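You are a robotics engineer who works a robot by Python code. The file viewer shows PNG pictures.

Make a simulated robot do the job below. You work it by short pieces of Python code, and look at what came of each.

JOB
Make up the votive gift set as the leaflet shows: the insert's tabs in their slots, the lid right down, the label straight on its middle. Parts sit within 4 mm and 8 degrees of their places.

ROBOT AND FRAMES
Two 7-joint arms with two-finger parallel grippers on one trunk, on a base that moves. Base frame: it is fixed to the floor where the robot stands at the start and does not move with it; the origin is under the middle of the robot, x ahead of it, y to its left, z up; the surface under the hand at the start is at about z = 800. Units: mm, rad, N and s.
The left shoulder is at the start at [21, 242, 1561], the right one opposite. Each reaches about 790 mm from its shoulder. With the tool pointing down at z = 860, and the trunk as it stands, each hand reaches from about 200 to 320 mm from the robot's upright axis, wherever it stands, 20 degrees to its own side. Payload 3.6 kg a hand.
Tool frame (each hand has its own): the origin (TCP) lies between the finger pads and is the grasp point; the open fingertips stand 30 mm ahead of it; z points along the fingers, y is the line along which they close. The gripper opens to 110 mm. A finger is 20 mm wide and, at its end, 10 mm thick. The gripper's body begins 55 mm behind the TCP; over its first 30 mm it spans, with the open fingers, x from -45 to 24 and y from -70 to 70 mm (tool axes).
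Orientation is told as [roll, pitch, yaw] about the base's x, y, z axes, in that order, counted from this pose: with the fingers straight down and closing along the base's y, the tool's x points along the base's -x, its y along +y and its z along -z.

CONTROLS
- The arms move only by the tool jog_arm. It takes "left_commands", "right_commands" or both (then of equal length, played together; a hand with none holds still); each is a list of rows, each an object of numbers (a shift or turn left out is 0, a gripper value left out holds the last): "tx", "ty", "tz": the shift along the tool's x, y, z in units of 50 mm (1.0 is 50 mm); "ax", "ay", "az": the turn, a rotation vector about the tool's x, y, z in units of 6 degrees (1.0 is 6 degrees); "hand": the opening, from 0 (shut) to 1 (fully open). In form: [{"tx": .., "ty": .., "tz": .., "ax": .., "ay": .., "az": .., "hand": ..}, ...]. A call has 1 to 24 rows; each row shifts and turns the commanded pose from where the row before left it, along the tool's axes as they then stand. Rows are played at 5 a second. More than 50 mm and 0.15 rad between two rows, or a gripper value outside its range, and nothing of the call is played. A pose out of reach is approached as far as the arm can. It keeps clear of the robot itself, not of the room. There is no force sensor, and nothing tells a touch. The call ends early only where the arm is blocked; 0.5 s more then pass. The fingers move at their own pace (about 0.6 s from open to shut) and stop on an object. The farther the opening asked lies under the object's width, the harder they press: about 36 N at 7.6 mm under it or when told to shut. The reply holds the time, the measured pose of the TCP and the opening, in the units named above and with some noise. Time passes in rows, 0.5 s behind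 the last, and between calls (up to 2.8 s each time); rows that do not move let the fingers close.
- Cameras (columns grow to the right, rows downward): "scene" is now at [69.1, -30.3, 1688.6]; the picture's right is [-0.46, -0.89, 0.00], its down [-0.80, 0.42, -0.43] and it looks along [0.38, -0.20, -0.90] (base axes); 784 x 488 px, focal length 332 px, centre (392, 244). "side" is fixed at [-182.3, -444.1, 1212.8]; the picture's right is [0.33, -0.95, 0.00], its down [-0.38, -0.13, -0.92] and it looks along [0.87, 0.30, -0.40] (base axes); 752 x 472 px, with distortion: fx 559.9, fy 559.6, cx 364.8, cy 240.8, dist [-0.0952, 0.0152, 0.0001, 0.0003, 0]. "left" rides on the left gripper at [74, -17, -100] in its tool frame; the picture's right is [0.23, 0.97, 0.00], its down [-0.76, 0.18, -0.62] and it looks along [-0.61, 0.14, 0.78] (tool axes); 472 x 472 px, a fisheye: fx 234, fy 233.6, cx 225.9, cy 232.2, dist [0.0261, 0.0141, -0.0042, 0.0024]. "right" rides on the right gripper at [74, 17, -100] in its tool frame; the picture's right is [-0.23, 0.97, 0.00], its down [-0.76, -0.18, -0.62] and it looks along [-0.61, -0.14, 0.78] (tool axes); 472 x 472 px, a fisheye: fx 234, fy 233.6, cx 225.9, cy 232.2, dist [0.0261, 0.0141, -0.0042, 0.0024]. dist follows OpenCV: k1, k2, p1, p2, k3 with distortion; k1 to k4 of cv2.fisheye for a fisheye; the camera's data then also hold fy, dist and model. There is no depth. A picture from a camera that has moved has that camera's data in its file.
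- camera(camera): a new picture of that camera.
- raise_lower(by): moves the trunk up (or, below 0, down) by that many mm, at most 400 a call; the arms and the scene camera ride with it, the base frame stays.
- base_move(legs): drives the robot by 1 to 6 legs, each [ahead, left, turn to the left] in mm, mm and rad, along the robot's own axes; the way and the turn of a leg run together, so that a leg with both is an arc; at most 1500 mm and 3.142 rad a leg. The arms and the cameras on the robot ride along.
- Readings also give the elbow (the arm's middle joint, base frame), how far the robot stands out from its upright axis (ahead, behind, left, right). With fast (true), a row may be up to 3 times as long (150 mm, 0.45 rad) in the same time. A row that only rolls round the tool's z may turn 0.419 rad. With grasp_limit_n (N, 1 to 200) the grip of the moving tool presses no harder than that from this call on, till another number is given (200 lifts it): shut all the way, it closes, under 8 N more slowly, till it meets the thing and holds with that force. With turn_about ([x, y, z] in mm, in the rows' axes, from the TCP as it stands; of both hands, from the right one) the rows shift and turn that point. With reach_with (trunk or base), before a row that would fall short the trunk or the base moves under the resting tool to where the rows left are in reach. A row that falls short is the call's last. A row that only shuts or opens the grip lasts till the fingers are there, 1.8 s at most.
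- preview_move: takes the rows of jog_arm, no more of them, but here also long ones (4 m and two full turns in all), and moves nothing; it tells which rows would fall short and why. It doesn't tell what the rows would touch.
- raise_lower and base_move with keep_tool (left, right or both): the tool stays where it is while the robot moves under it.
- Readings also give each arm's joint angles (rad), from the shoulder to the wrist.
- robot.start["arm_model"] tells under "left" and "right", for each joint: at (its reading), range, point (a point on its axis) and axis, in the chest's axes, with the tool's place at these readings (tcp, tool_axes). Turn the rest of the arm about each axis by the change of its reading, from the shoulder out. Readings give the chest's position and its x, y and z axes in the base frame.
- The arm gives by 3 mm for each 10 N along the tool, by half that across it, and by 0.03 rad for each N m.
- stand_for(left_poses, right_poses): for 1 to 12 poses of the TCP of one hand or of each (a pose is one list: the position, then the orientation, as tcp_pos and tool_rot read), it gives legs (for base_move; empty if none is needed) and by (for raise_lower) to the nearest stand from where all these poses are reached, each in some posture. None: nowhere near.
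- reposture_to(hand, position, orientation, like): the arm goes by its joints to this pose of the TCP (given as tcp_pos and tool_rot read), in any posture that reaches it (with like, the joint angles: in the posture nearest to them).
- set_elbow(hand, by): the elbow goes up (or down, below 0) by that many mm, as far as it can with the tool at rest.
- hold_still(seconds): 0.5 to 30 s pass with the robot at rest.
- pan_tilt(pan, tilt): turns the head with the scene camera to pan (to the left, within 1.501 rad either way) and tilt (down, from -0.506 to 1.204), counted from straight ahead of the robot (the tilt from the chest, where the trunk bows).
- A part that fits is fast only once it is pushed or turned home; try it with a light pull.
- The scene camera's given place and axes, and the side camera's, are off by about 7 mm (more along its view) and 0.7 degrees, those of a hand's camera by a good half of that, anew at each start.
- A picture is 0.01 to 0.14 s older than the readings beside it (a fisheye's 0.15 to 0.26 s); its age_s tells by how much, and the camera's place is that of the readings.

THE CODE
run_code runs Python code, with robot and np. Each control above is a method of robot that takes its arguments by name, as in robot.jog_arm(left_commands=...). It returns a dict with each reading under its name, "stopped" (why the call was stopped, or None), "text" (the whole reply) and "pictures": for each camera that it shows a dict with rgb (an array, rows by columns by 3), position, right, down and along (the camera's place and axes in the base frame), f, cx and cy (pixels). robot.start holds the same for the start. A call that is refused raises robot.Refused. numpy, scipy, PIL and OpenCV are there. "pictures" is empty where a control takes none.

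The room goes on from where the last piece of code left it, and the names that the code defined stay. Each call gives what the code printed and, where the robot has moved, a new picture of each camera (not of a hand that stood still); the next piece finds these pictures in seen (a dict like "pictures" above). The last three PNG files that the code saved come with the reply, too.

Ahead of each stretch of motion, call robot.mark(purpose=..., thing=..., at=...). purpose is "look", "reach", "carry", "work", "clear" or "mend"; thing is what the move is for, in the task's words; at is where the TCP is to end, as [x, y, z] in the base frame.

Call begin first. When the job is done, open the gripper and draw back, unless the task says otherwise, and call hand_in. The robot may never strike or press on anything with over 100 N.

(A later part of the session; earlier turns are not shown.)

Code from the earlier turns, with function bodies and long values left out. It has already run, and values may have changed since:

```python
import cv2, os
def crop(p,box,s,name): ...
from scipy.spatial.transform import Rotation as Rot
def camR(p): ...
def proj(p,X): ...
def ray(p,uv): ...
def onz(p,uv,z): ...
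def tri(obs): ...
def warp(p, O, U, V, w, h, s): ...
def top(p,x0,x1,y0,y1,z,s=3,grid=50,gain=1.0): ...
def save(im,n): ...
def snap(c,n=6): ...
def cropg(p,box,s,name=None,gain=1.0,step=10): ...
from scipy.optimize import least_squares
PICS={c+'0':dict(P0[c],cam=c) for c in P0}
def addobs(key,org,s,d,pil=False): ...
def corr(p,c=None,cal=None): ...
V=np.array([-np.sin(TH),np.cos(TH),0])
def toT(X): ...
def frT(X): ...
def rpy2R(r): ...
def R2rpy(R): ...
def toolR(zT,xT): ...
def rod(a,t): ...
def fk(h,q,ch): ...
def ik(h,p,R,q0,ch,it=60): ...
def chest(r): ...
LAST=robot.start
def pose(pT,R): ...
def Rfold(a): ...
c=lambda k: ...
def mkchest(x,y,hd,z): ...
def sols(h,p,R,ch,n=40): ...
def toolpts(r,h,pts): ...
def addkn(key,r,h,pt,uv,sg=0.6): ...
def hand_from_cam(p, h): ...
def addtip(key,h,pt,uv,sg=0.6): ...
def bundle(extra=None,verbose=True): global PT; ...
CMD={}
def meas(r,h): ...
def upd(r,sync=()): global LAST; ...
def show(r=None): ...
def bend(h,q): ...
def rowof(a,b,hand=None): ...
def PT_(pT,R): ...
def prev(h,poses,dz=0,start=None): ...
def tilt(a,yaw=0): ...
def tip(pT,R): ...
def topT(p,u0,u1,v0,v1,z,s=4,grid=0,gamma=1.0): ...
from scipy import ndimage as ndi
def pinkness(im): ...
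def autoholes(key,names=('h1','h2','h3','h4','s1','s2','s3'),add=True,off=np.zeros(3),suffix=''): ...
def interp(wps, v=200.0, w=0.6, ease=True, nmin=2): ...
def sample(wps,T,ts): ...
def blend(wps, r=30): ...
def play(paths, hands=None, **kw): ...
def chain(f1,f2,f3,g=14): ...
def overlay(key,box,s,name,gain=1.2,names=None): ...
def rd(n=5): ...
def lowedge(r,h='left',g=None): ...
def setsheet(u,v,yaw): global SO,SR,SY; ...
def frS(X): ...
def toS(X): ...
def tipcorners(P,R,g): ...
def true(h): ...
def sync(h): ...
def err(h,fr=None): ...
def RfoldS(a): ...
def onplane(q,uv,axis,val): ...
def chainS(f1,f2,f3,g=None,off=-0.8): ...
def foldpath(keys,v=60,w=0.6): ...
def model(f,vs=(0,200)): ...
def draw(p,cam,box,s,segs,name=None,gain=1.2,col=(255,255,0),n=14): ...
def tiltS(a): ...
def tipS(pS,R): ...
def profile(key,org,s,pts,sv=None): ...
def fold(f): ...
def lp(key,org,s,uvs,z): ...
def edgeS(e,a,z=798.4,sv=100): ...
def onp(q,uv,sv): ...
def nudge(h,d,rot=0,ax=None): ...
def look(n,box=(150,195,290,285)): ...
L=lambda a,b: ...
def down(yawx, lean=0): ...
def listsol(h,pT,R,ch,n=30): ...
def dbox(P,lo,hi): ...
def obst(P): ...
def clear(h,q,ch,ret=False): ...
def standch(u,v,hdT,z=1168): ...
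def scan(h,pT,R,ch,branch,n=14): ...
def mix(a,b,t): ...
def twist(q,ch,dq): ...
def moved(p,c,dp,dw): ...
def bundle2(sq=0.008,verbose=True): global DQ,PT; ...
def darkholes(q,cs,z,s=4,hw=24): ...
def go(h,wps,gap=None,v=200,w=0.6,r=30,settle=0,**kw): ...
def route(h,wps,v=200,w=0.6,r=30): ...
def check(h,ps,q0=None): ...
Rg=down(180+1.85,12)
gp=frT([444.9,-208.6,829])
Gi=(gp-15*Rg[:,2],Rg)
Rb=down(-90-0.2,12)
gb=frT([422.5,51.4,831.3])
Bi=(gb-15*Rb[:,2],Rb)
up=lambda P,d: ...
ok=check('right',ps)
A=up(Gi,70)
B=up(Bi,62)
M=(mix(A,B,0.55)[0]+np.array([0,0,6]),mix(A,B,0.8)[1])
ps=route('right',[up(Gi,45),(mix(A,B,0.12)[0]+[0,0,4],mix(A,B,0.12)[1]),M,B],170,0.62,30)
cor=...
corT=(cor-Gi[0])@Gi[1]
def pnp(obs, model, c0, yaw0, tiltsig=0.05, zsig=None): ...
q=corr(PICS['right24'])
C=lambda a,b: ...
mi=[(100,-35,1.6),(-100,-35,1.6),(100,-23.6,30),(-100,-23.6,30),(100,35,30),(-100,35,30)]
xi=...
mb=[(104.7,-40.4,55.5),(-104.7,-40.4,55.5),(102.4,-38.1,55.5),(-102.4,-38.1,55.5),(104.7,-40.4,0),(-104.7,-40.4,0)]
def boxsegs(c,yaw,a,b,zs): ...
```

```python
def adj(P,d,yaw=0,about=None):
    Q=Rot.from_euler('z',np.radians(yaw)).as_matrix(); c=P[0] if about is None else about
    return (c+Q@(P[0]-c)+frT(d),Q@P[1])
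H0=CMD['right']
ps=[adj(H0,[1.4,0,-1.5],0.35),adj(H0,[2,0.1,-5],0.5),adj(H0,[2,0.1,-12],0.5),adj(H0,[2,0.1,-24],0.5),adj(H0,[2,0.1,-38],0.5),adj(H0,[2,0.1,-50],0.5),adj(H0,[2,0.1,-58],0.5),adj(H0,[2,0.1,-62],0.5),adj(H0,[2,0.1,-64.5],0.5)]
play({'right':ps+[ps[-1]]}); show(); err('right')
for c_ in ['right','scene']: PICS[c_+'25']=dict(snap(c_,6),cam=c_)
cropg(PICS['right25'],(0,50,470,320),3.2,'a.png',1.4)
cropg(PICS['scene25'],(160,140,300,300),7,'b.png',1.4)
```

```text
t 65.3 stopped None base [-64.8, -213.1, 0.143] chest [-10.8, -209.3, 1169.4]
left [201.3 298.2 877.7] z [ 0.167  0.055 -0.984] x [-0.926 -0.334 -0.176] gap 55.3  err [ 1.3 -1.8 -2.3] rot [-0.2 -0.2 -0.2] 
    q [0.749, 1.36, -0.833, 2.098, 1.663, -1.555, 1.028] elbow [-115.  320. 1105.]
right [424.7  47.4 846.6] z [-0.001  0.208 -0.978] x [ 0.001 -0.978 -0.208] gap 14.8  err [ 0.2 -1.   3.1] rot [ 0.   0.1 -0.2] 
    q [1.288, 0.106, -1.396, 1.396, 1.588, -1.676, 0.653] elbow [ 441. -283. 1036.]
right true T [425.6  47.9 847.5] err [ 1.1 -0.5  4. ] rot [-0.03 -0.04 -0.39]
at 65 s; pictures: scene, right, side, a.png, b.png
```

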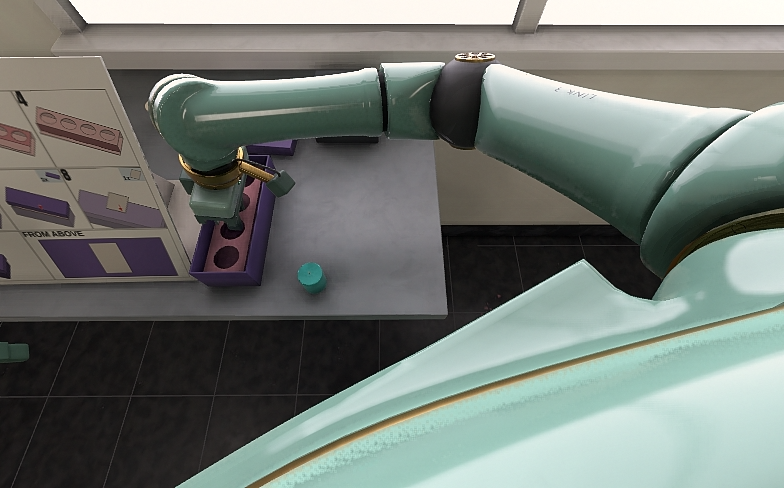

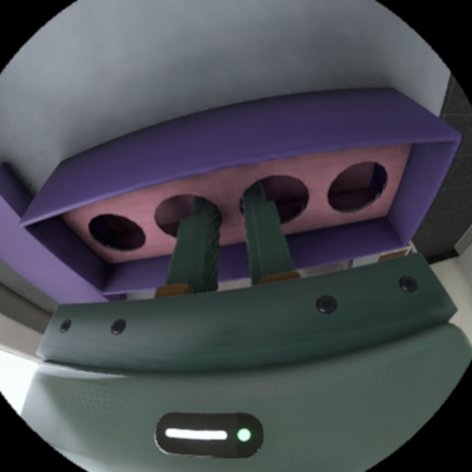

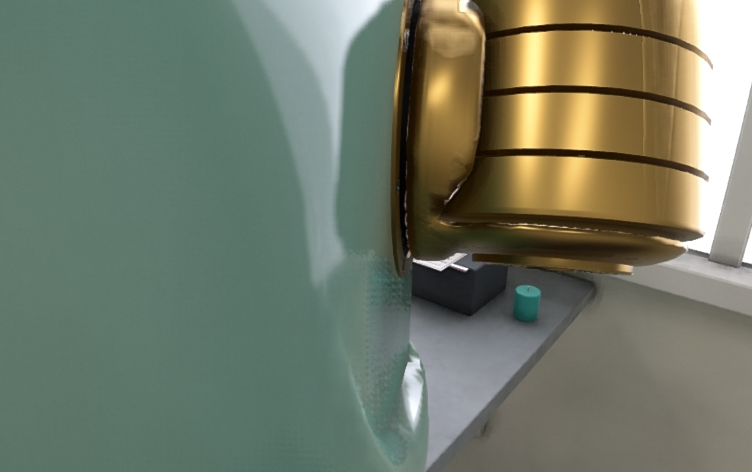

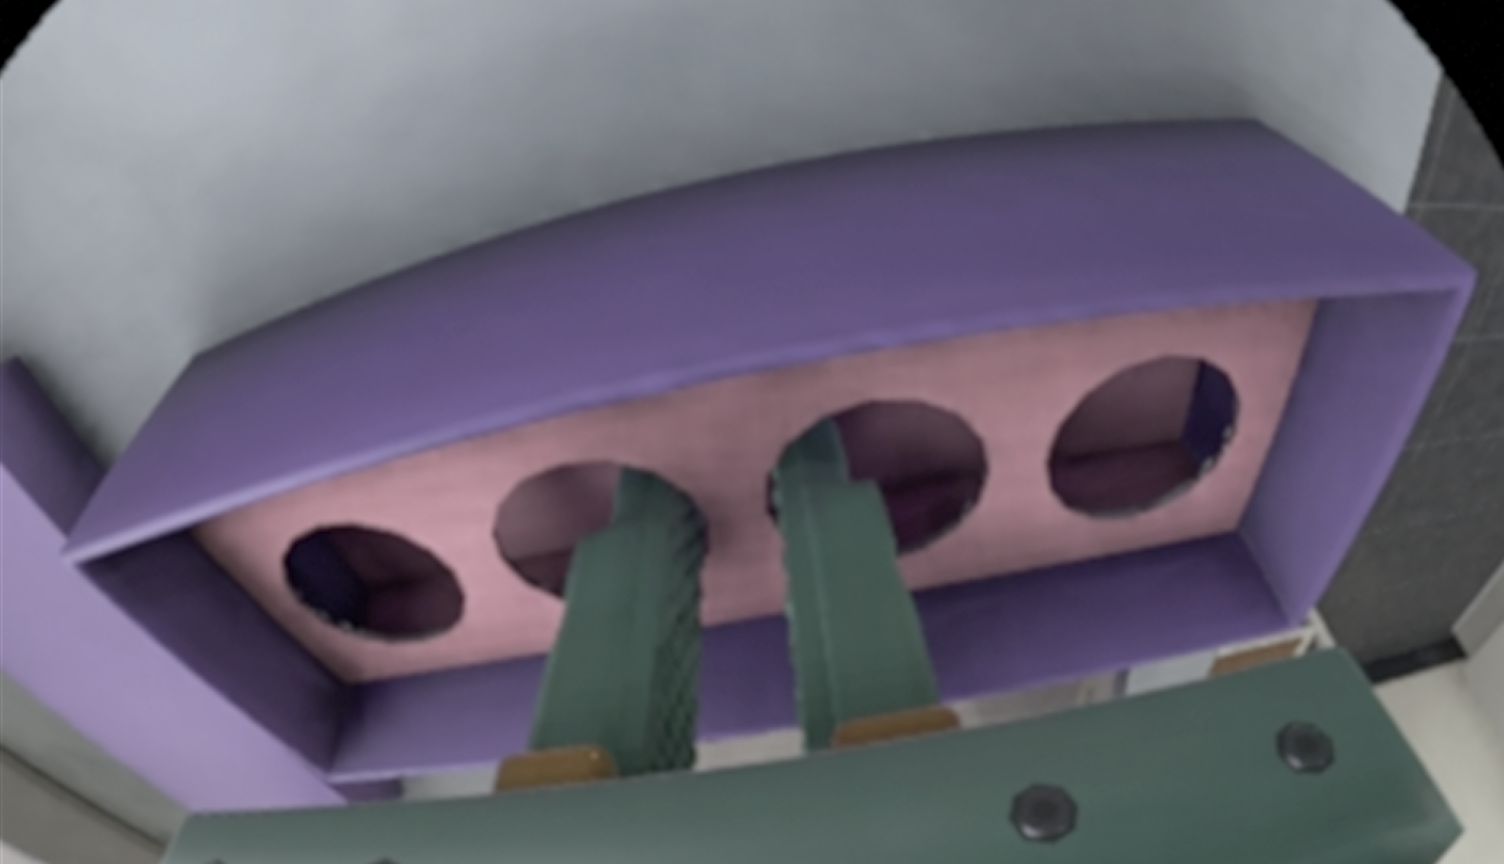

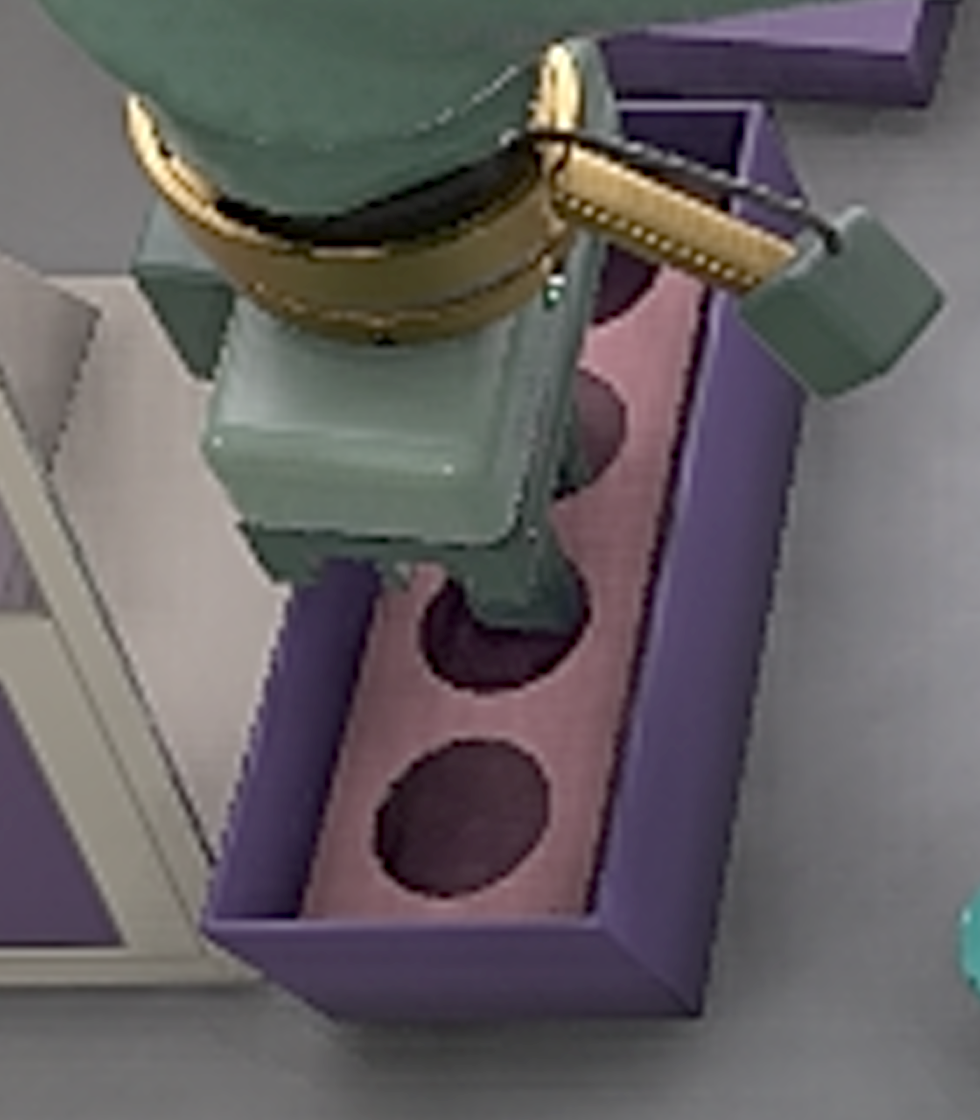

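```python
q=corr(PICS['right25']); C=lambda a,b:np.array([0+a/3.2,50+b/3.2])
mb2=[(104.7,-40.4,55.5),(-104.7,-40.4,55.5),(104.7,-40.4,0),(-104.7,-40.4,0),(104.7,40.4,55.5),(-104.7,40.4,55.5)]
xb=pnp([(q,i,C(*uv)) for i,uv in enumerate([(62,550),(1477,270),(195,355),(1255,119),(325,781),(1308,622)])],mb2,[422.5,45.7,800],0,0.003,0.7)
xi=pnp([(q,i,C(*uv)) for i,uv in [(4,(346,683)),(5,(1238,529))]]+[(q,i,np.array([30+a/3.5,50+b/3.5])) for i,(a,b) in list(enumerate([(119,416),(1247,163),(94,568),(1341,309)]))],mi,[422.5,45.7,803],0)
H0=CMD['right']
robot.mark(purpose='carry',thing='the box with the insert (clear of the leaflet)',at=adj(H0,[0,-37,3])[0].round().tolist())
ps=[adj(H0,[0,0,3.2])]+interp([adj(H0,[0,0,3.2]),adj(H0,[0,-38.5,3.2])],50)
play({'right':ps+[ps[-1]]}); show(); err('right')
for c_ in ['right','scene']: PICS[c_+'26']=dict(snap(c_,6),cam=c_)
cropg(PICS['right26'],(0,50,470,320),3.2,'a.png',1.4)
cropg(PICS['scene26'],(180,140,320,300),7,'b.png',1.4)
```

```text
pnp [422.9  46.3 799.8] tilt [ 0.14 -0.1 ] yaw -0.47 res [-0.6  0.6 -0.2 -0.2  0.3 -0.9  0.5 -0.3  2.3 -0.  -3.   1.4]
pnp [425.1  45.2 803.4] tilt [-0.03 -0.1 ] yaw -0.2 res [ 0.3  0.4 -0.5  0.   0.2  0.2  0.9 -0.3 -0.5 -0.5 -0.2  0.1]
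t 67.0 stopped None base [-64.8, -213.0, 0.143] chest [-10.0, -209.3, 1170.2]
left [201.4 298.7 877.4] z [ 0.167  0.055 -0.984] x [-0.926 -0.334 -0.176] gap 55.3  err [ 1.4 -1.3 -2.6] rot [-0.2 -0.2 -0.2] 
    q [0.749, 1.36, -0.833, 2.098, 1.663, -1.555, 1.028] elbow [-116.  316. 1106.]
right [425.1   9.6 847.9] z [-0.001  0.207 -0.978] x [ 0.001 -0.978 -0.207] gap 14.8  err [ 0.6 -0.2  1.2] rot [-0.   0.1 -0.2] 
    q [1.276, 0.234, -1.408, 1.576, 1.597, -1.695, 0.716] elbow [ 454. -319. 1032.]
right true T [424.3   8.3 847.8] err [-0.2 -1.6  1.2] rot [-0.01 -0.09 -0.44]
at 67 s; pictures: scene, right, side, a.png, b.png
```

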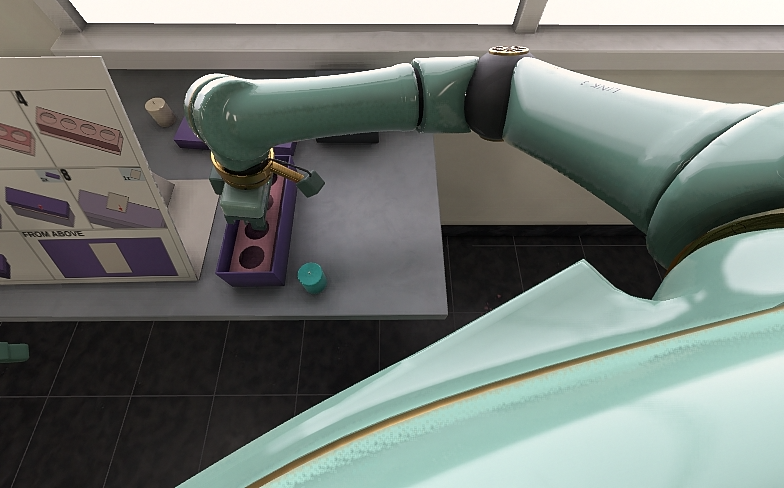

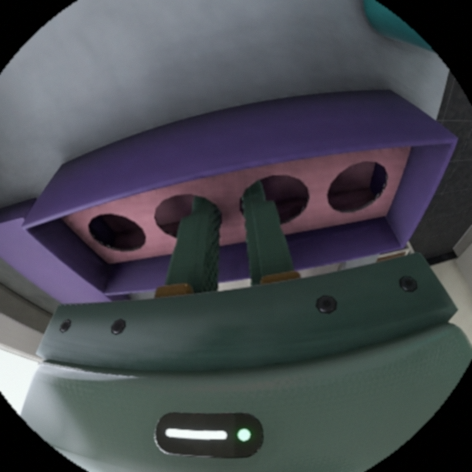

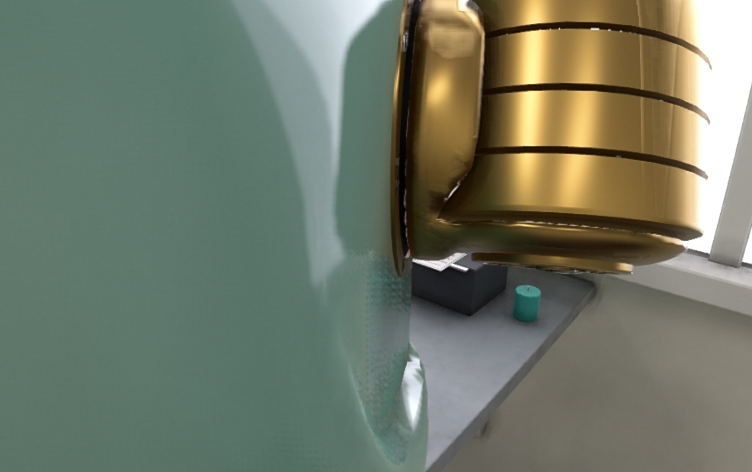

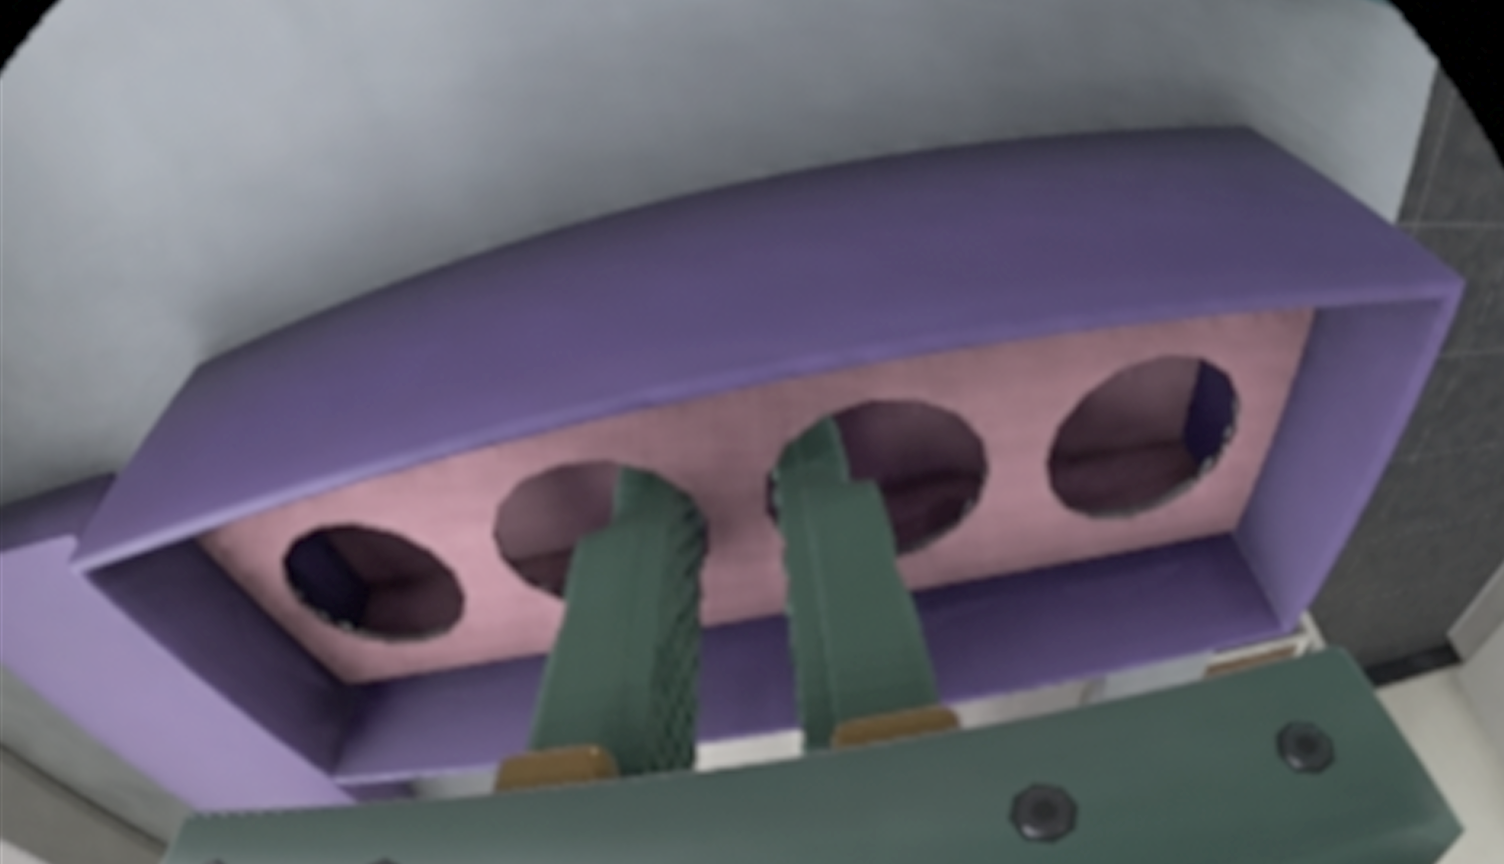

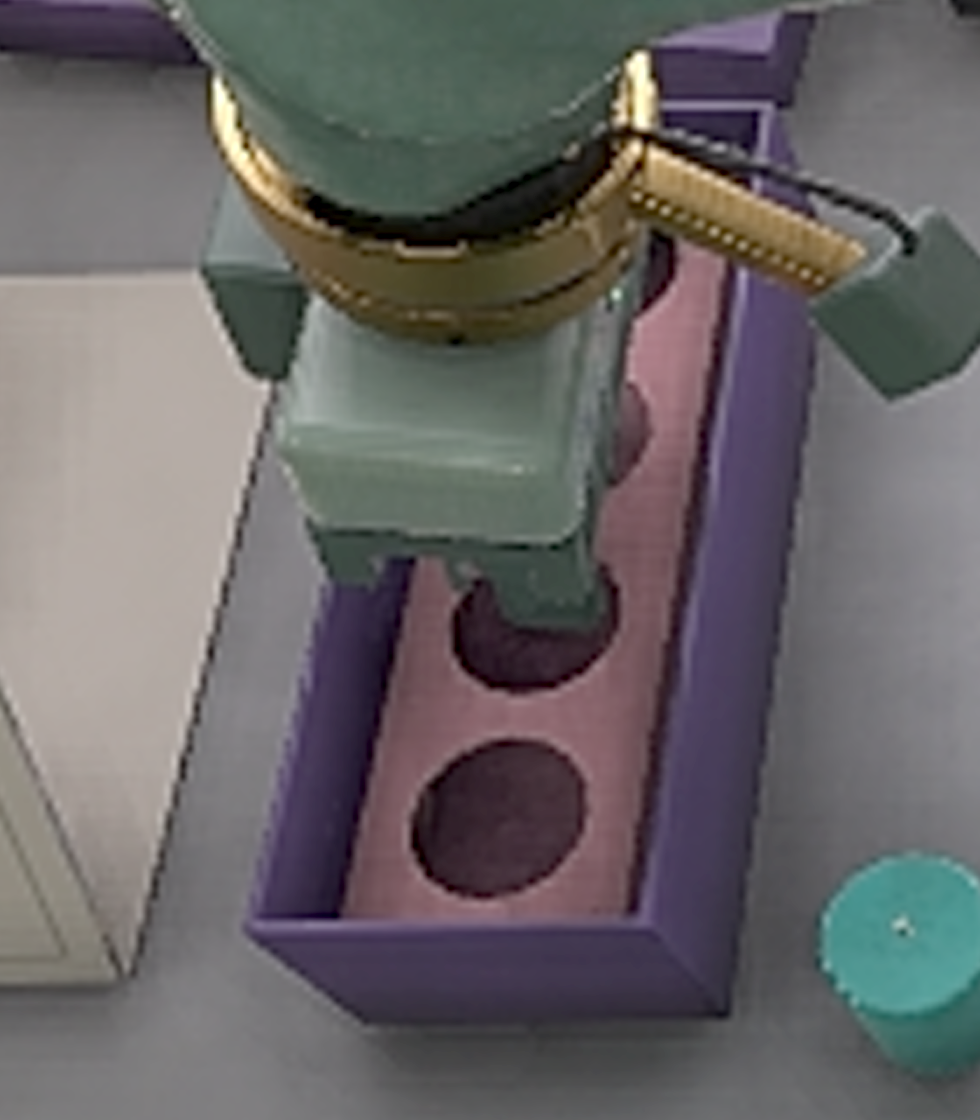

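```python
q=corr(PICS['right26']); C=lambda a,b:np.array([0+a/3.2,50+b/3.2])
mb3=[(104.7,-40.4,55.5),(-104.7,-40.4,55.5),(104.7,-40.4,0),(-104.7,-40.4,0),(102.4,-38.1,55.5),(-102.4,-38.1,55.5),(102.4,38.1,55.5),(-102.4,38.1,55.5)]
xb=pnp([(q,i,C(*uv)) for i,uv in enumerate([(72,562),(1465,282),(201,366),(1247,126),(88,573),(1443,300),(334,777),(1284,629)])],mb3,[422.5,10,800],0,0.003,0.7)
xi=pnp([(q,i,C(*uv)) for i,uv in [(4,(346,683)),(5,(1238,529))]]+[(q,i,np.array([30+a/3.5,50+b/3.5])) for i,(a,b) in list(enumerate([(119,416),(1247,163),(94,568),(1341,309)]))],mi,[422.5,10,803],0)
save(topT(corr(PICS['scene26']),300,545,-50,80,855.2,5,10,1.4),'a.png')
save(topT(corr(PICS['scene26']),300,545,-50,80,832.3,5,10,1.4),'b.png')
print(darkholes(corr(PICS['scene26']),[(352,12)],832.3),darkholes(q,[(352,12),(496,12)],xi[2]+30))
```

```text
pnp [423.5   9.4 799.6] tilt [-0.06  0.28] yaw 0.07 res [-0.3  0.9 -1.1  0.2  0.1 -0.2  0.   0.2 -0.2 -0.7  0.6 -0.7  1.7  0.3 -0.1  0. ]
pnp [423.9   5.6 803.7] tilt [-0.01 -0.14] yaw -0.25 res [ 0.3  0.4 -0.5  0.   0.2  0.2  0.9 -0.3 -0.5 -0.5 -0.2  0.1]
[[351.889  14.282  37.451]] [[352.411  11.758  37.191]
 [496.598  11.345  36.82 ]]
at 67 s; pictures: a.png, b.png
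```

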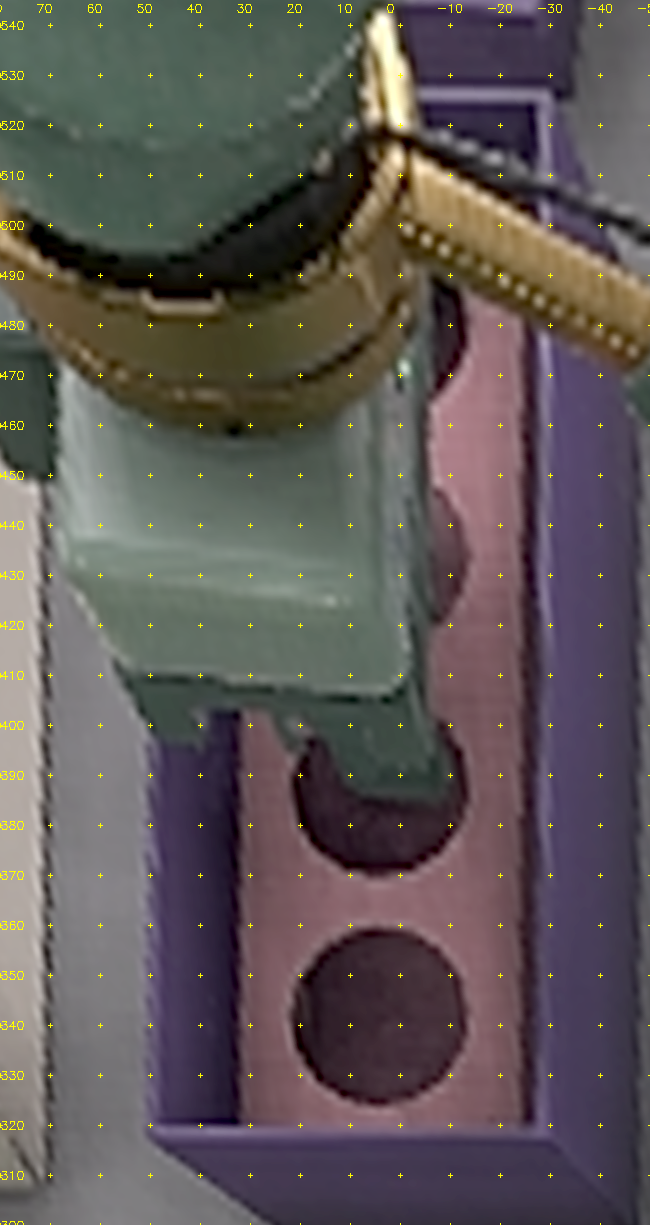

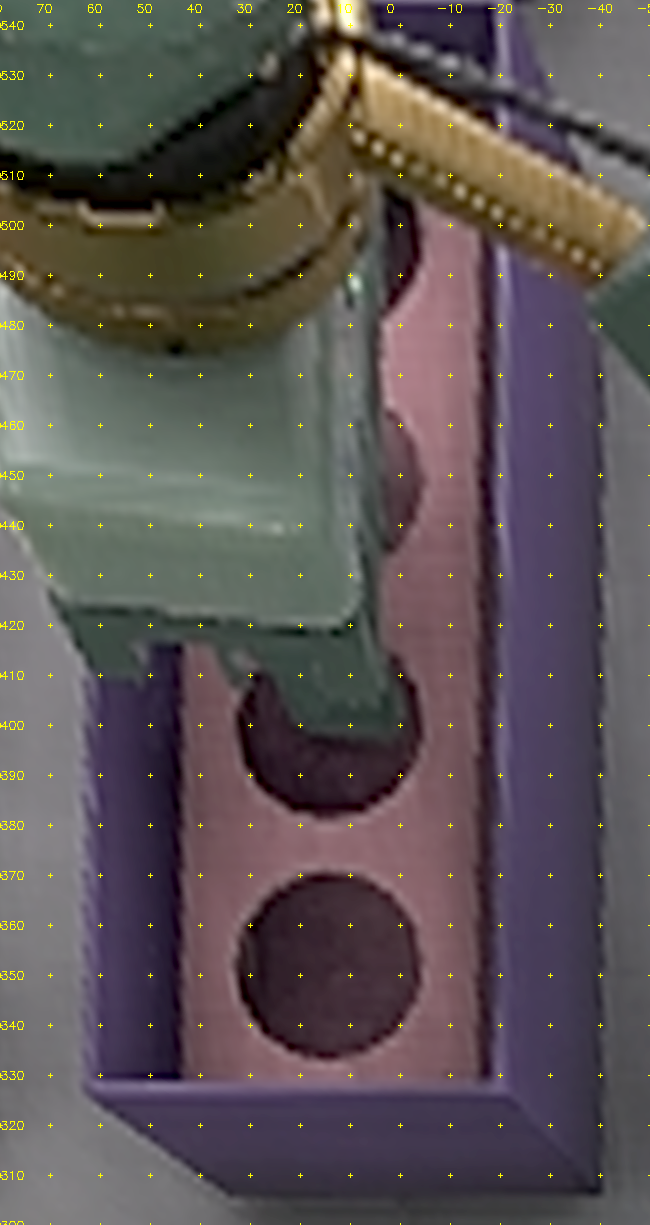

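```python
H0=CMD['right']; H1=adj(H0,[-0.7,2.8,0.3])
Rc=down(180)
hov=(frT([321.6,-78,888]),Rc)
out=(H1[0]-28*H1[1][:,2],H1[1]); out2=(H1[0]-52*H1[1][:,2],H1[1])
ps=interp(blend([H1,out2,(frT([375,-35,912]),mix(out2,hov,0.55)[1]),(frT([321.6,-78,902]),Rc),hov],18),150,0.62)
if check('right',ps) and 'every' in prev('right',ps[::3]+[hov,up(hov,-28),up(hov,50),(frT([351,15,930]),Rc),(frT([351,15,865]),Rc)]):
    play({'right':[adj(H0,[0,0,2]),adj(H0,[-0.7,2.8,2]),H1,H1]},{'right':[0,0,0,32]})
    PICS['right27']=dict(snap('right',4),cam='right')
    robot.mark(purpose='reach',thing='the near teal candle',at=frT([321.6,-78,860.5]).round().tolist())
    play({'right':ps+[hov]},{'right':[32,32,32,32,40,52]}); show(); err('right')
    for c_ in ['right','scene']: PICS[c_+'28']=dict(snap(c_,6),cam=c_)
    save(topT(corr(PICS['right28']),285,360,-115,-40,840.5,8,10),'a.png')
    save(topT(corr(PICS['scene28']),300,545,-50,80,833,5,10,1.4),'b.png')
```

```text
16 rows; every row is in reach ; min clear (60, 'leaf') end (125, 'leaf') [ 1.58  0.27 -1.72  2.03  1.89 -1.77  2.81]
t 71.7 stopped None base [-64.8, -213.0, 0.145] chest [-8.8, -207.5, 1166.8]
left [201.4 298.7 877.6] z [ 0.167  0.055 -0.984] x [-0.926 -0.334 -0.176] gap 55.3  err [ 1.4 -1.3 -2.4] rot [-0.2 -0.2 -0.2] 
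    q [0.752, 1.363, -0.831, 2.101, 1.669, -1.559, 1.03] elbow [-120.  318. 1106.]
right [321.1 -79.3 888.8] z [ 0.  0. -1.] x [-1.     0.002  0.   ] gap 52.2  err [-0.5 -1.3  0.8] rot [ 0.   0.  -0.1] 
    q [1.592, 0.267, -1.724, 2.039, 1.902, -1.765, 2.819] elbow [ 482. -316. 1115.]
right true T [320.6 -79.2 889.5] err [-1.  -1.2  1.5] rot [-0.09  0.04 -0.2 ]
at 72 s; pictures: scene, right, side, a.png, b.png
```

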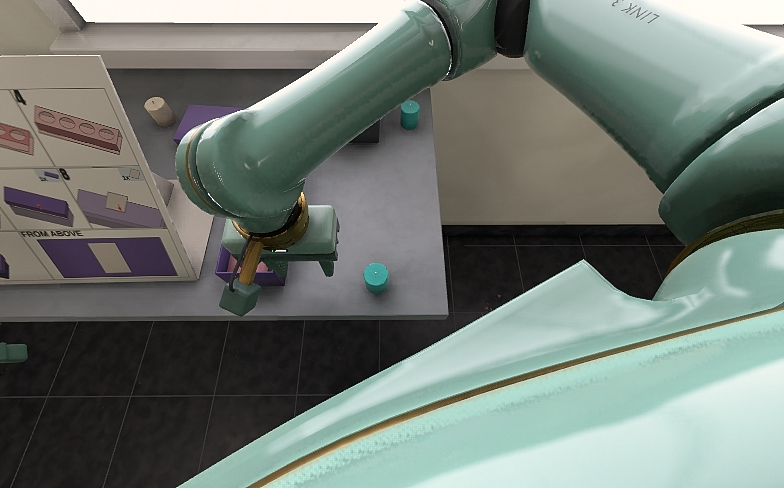

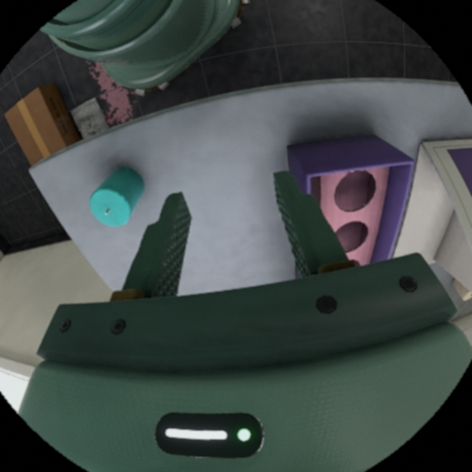

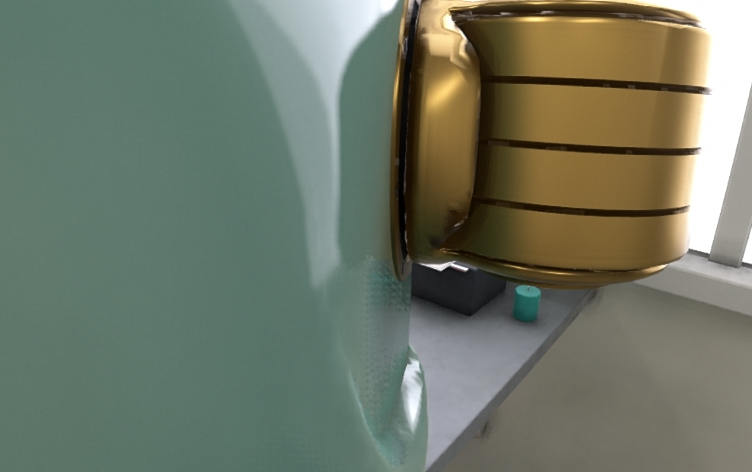

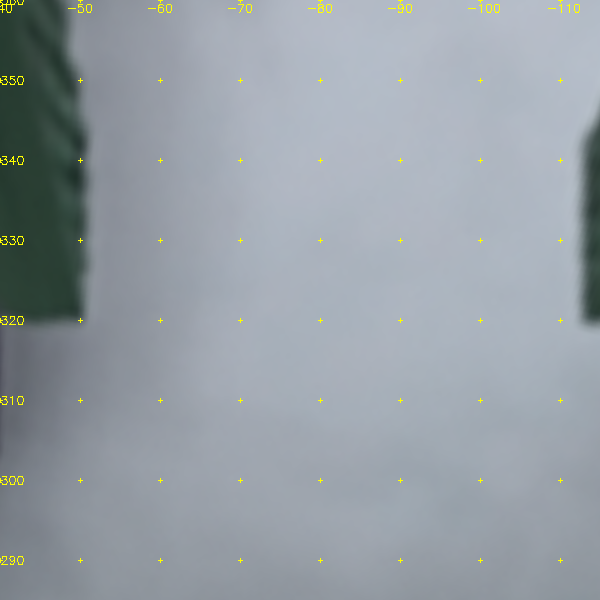

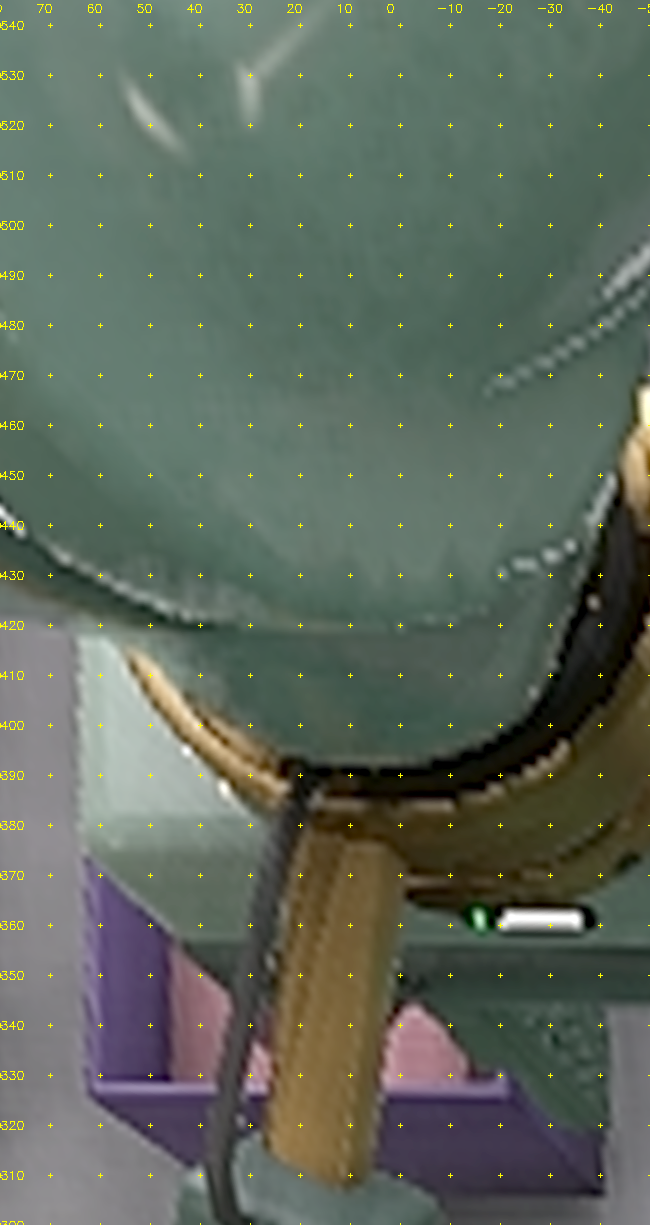

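```python
def tealtop(q,c0,z=840.5,s=6,hw=30,kind='teal'):
    im=topT(q,c0[0]-hw,c0[0]+hw,c0[1]-hw,c0[1]+hw,z,s).astype(float); g=ndi.gaussian_filter(im.sum(-1),2.0)
    ch_=ndi.gaussian_filter(im[...,1]-im[...,0] if kind=='teal' else im[...,0]-im[...,2],2.0)
    ang=np.linspace(0,2*np.pi,72,endpoint=False); rr=np.arange(12,23,0.125); c=np.array([hw,hw],float)
    for it in range(3):
        co=[(c[0]+np.outer(np.cos(ang),rr))*s,(c[1]+np.outer(np.sin(ang),rr))*s]
        d=np.abs(np.gradient(ndi.map_coordinates(g,co,order=1,mode='nearest'),axis=1))+3*np.abs(np.gradient(ndi.map_coordinates(ch_,co,order=1,mode='nearest'),axis=1))
        pts=c+rr[d.argmax(1)][:,None]*np.stack([np.cos(ang),np.sin(ang)],1)
        so=least_squares(lambda x:np.linalg.norm(pts-x[:2],axis=1)-x[2],[c[0],c[1],17.3],loss='cauchy',f_scale=0.3); c=so.x[:2]
    im=im.astype(np.uint8).copy(); cv2.circle(im,(int(c[1]*s),int(c[0]*s)),int(so.x[2]*s),(255,0,0),1)
    return np.array([c0[0]+hw-c[0],c0[1]+hw-c[1],2*so.x[2]]),im
X,e=tri([(corr(PICS['right28']),np.array([108.5,208.])),(corr(PICS['scene28']),np.array([376,274.]))]); print(toT(X),e)
ims=[]
for k in ['right28','scene28']:
    c,im=tealtop(corr(PICS[k]),toT(X)[:2]); print(k,c); ims.append(im)
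save(np.hstack(ims),'a.png')
save(np.hstack([PICS['right26']['rgb'],PICS['right27']['rgb']]),'b.png')
save(topT(corr(PICS['right28']),300,470,-50,80,833.3,6,10,1.3),'c.png')
print(darkholes(corr(PICS['right28']),[(351,16)],833.3))
```

```text
[ 317.974 -172.594  841.331] [array([0.1, 0.3]), array([0. , 0.2])]
right28 [ 318.692 -172.908   34.296]
scene28 [ 319.429 -171.734   34.649]
[[350.688  13.614  36.84 ]]
at 72 s; pictures: a.png, b.png, c.png
```

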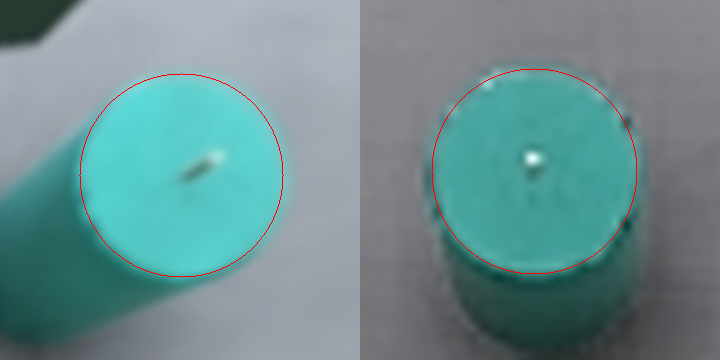

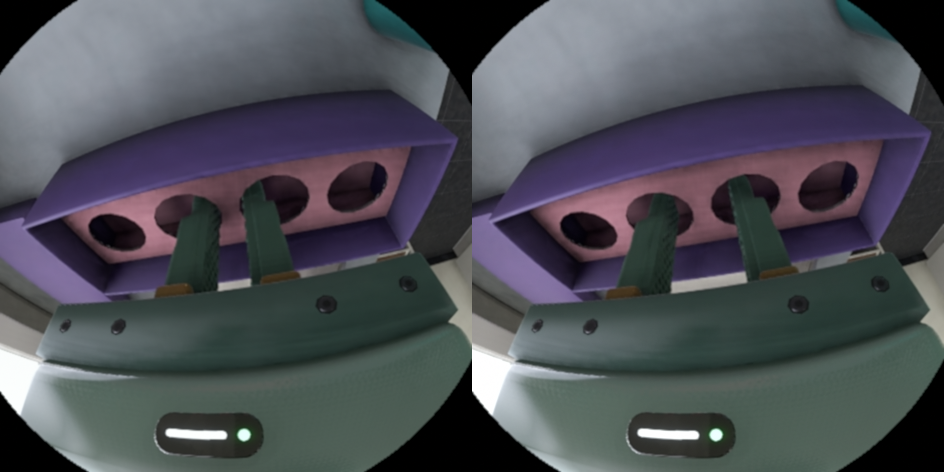

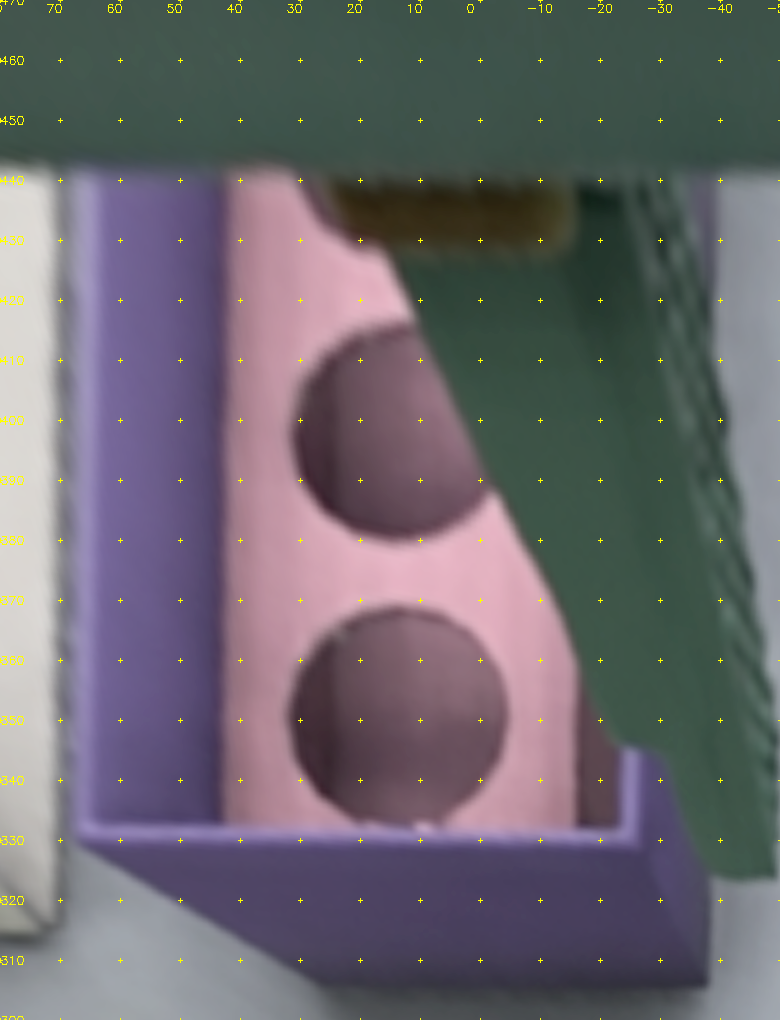

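```python
G=(frT([319,-171.8,860.6]),Rc)
ps=route('right',[up(G,29),G],120,0.6,14)
if check('right',ps):
    robot.mark(purpose='reach',thing='the near teal candle',at=G[0].round().tolist())
    play({'right':ps})
    play({'right':[G]},{'right':0},grasp_limit_n=12); show(); err('right')
    PICS['right29']=dict(snap('right',6),cam='right')
    P,R=hand_from_cam(PICS['right29'],'right'); c,im=tealtop(corr(PICS['right29']),toT(P)[:2],841); print(c,toT(P)); save(im,'a.png')
```

```text
6 rows; every row is in reach ; min clear (116, 'table') end (116, 'table') [ 1.51  0.53 -1.81  2.33  1.73 -1.75  2.86]
t 75.2 stopped None base [-64.8, -213.0, 0.145] chest [-9.0, -210.0, 1168.6]
left [201.5 298.6 877.5] z [ 0.167  0.055 -0.984] x [-0.926 -0.334 -0.176] gap 55.3  err [ 1.5 -1.4 -2.5] rot [-0.2 -0.2 -0.2] 
    q [0.75, 1.361, -0.833, 2.1, 1.665, -1.557, 1.028] elbow [-116.  320. 1103.]
right [ 320.  -173.2  859.8] z [-0.001 -0.    -1.   ] x [-1.    -0.001  0.001] gap 34.3  err [ 1.  -1.4 -0.8] rot [-0.   0.1  0. ] 
    q [1.511, 0.531, -1.815, 2.325, 1.719, -1.744, 2.854] elbow [ 492. -399. 1096.]
right true T [ 317.  -172.2  860.2] err [-2.  -0.4 -0.4] rot [-0.03  0.09 -0.23]
[ 318.46  -172.451   34.022] [ 316.971 -172.191  860.246]
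at 75 s; pictures: scene, right, side, a.png
```

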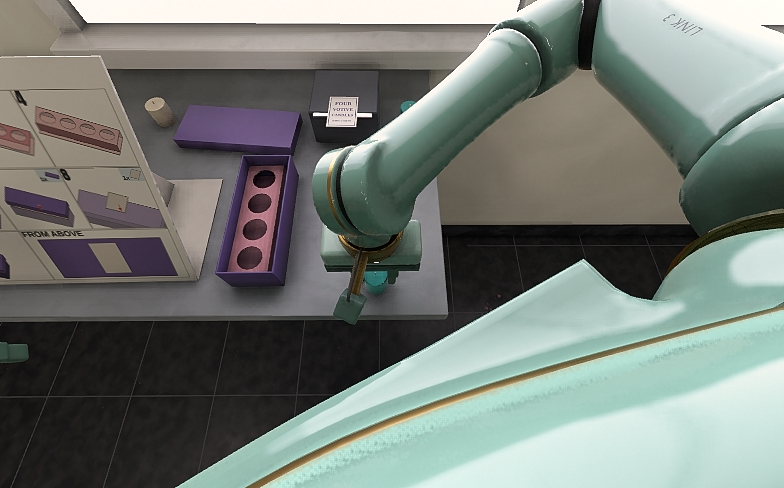

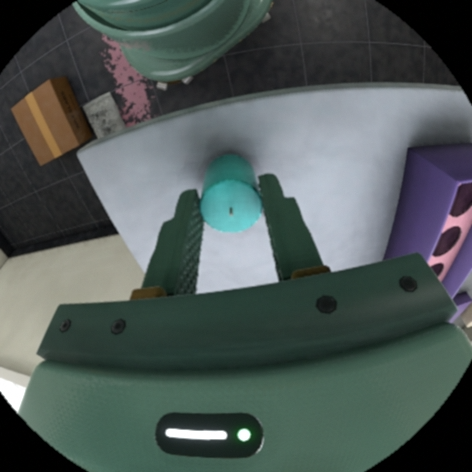

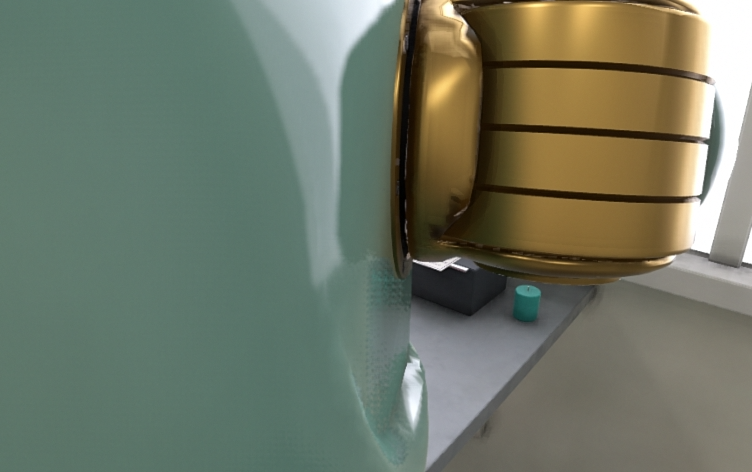

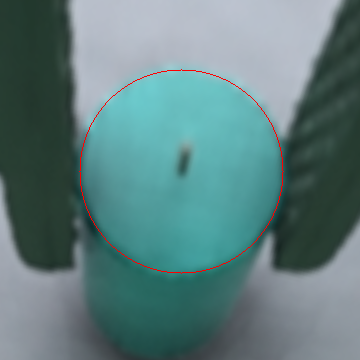

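```python
import inspect
for c,k in (('scene',30),('right',31)):
    PICS[k]=snap(c); PICS[k]['cam']=c
save(cv2.resize(PICS[30]['rgb'],None,fx=1.6,fy=1.6,interpolation=cv2.INTER_CUBIC),'a.png')
save(cv2.resize(PICS[31]['rgb'],None,fx=2,fy=2,interpolation=cv2.INTER_CUBIC),'b.png')
print(darkholes(corr(PICS[30]),[(350.7+48*i,14.5) for i in range(4)],833.3).round(1))
err('right'); print(toT(CMD['right'][0]))
```

```text
[[350.4  16.5  37.3]
 [398.5  16.4  37.4]
 [446.6  16.4  37.3]
 [494.5  16.4  37.2]]
right true T [ 317.  -172.2  860.2] err [-2.  -0.4 -0.4] rot [-0.03  0.09 -0.23]
[ 319.  -171.8  860.6]
at 75 s; pictures: a.png, b.png
```

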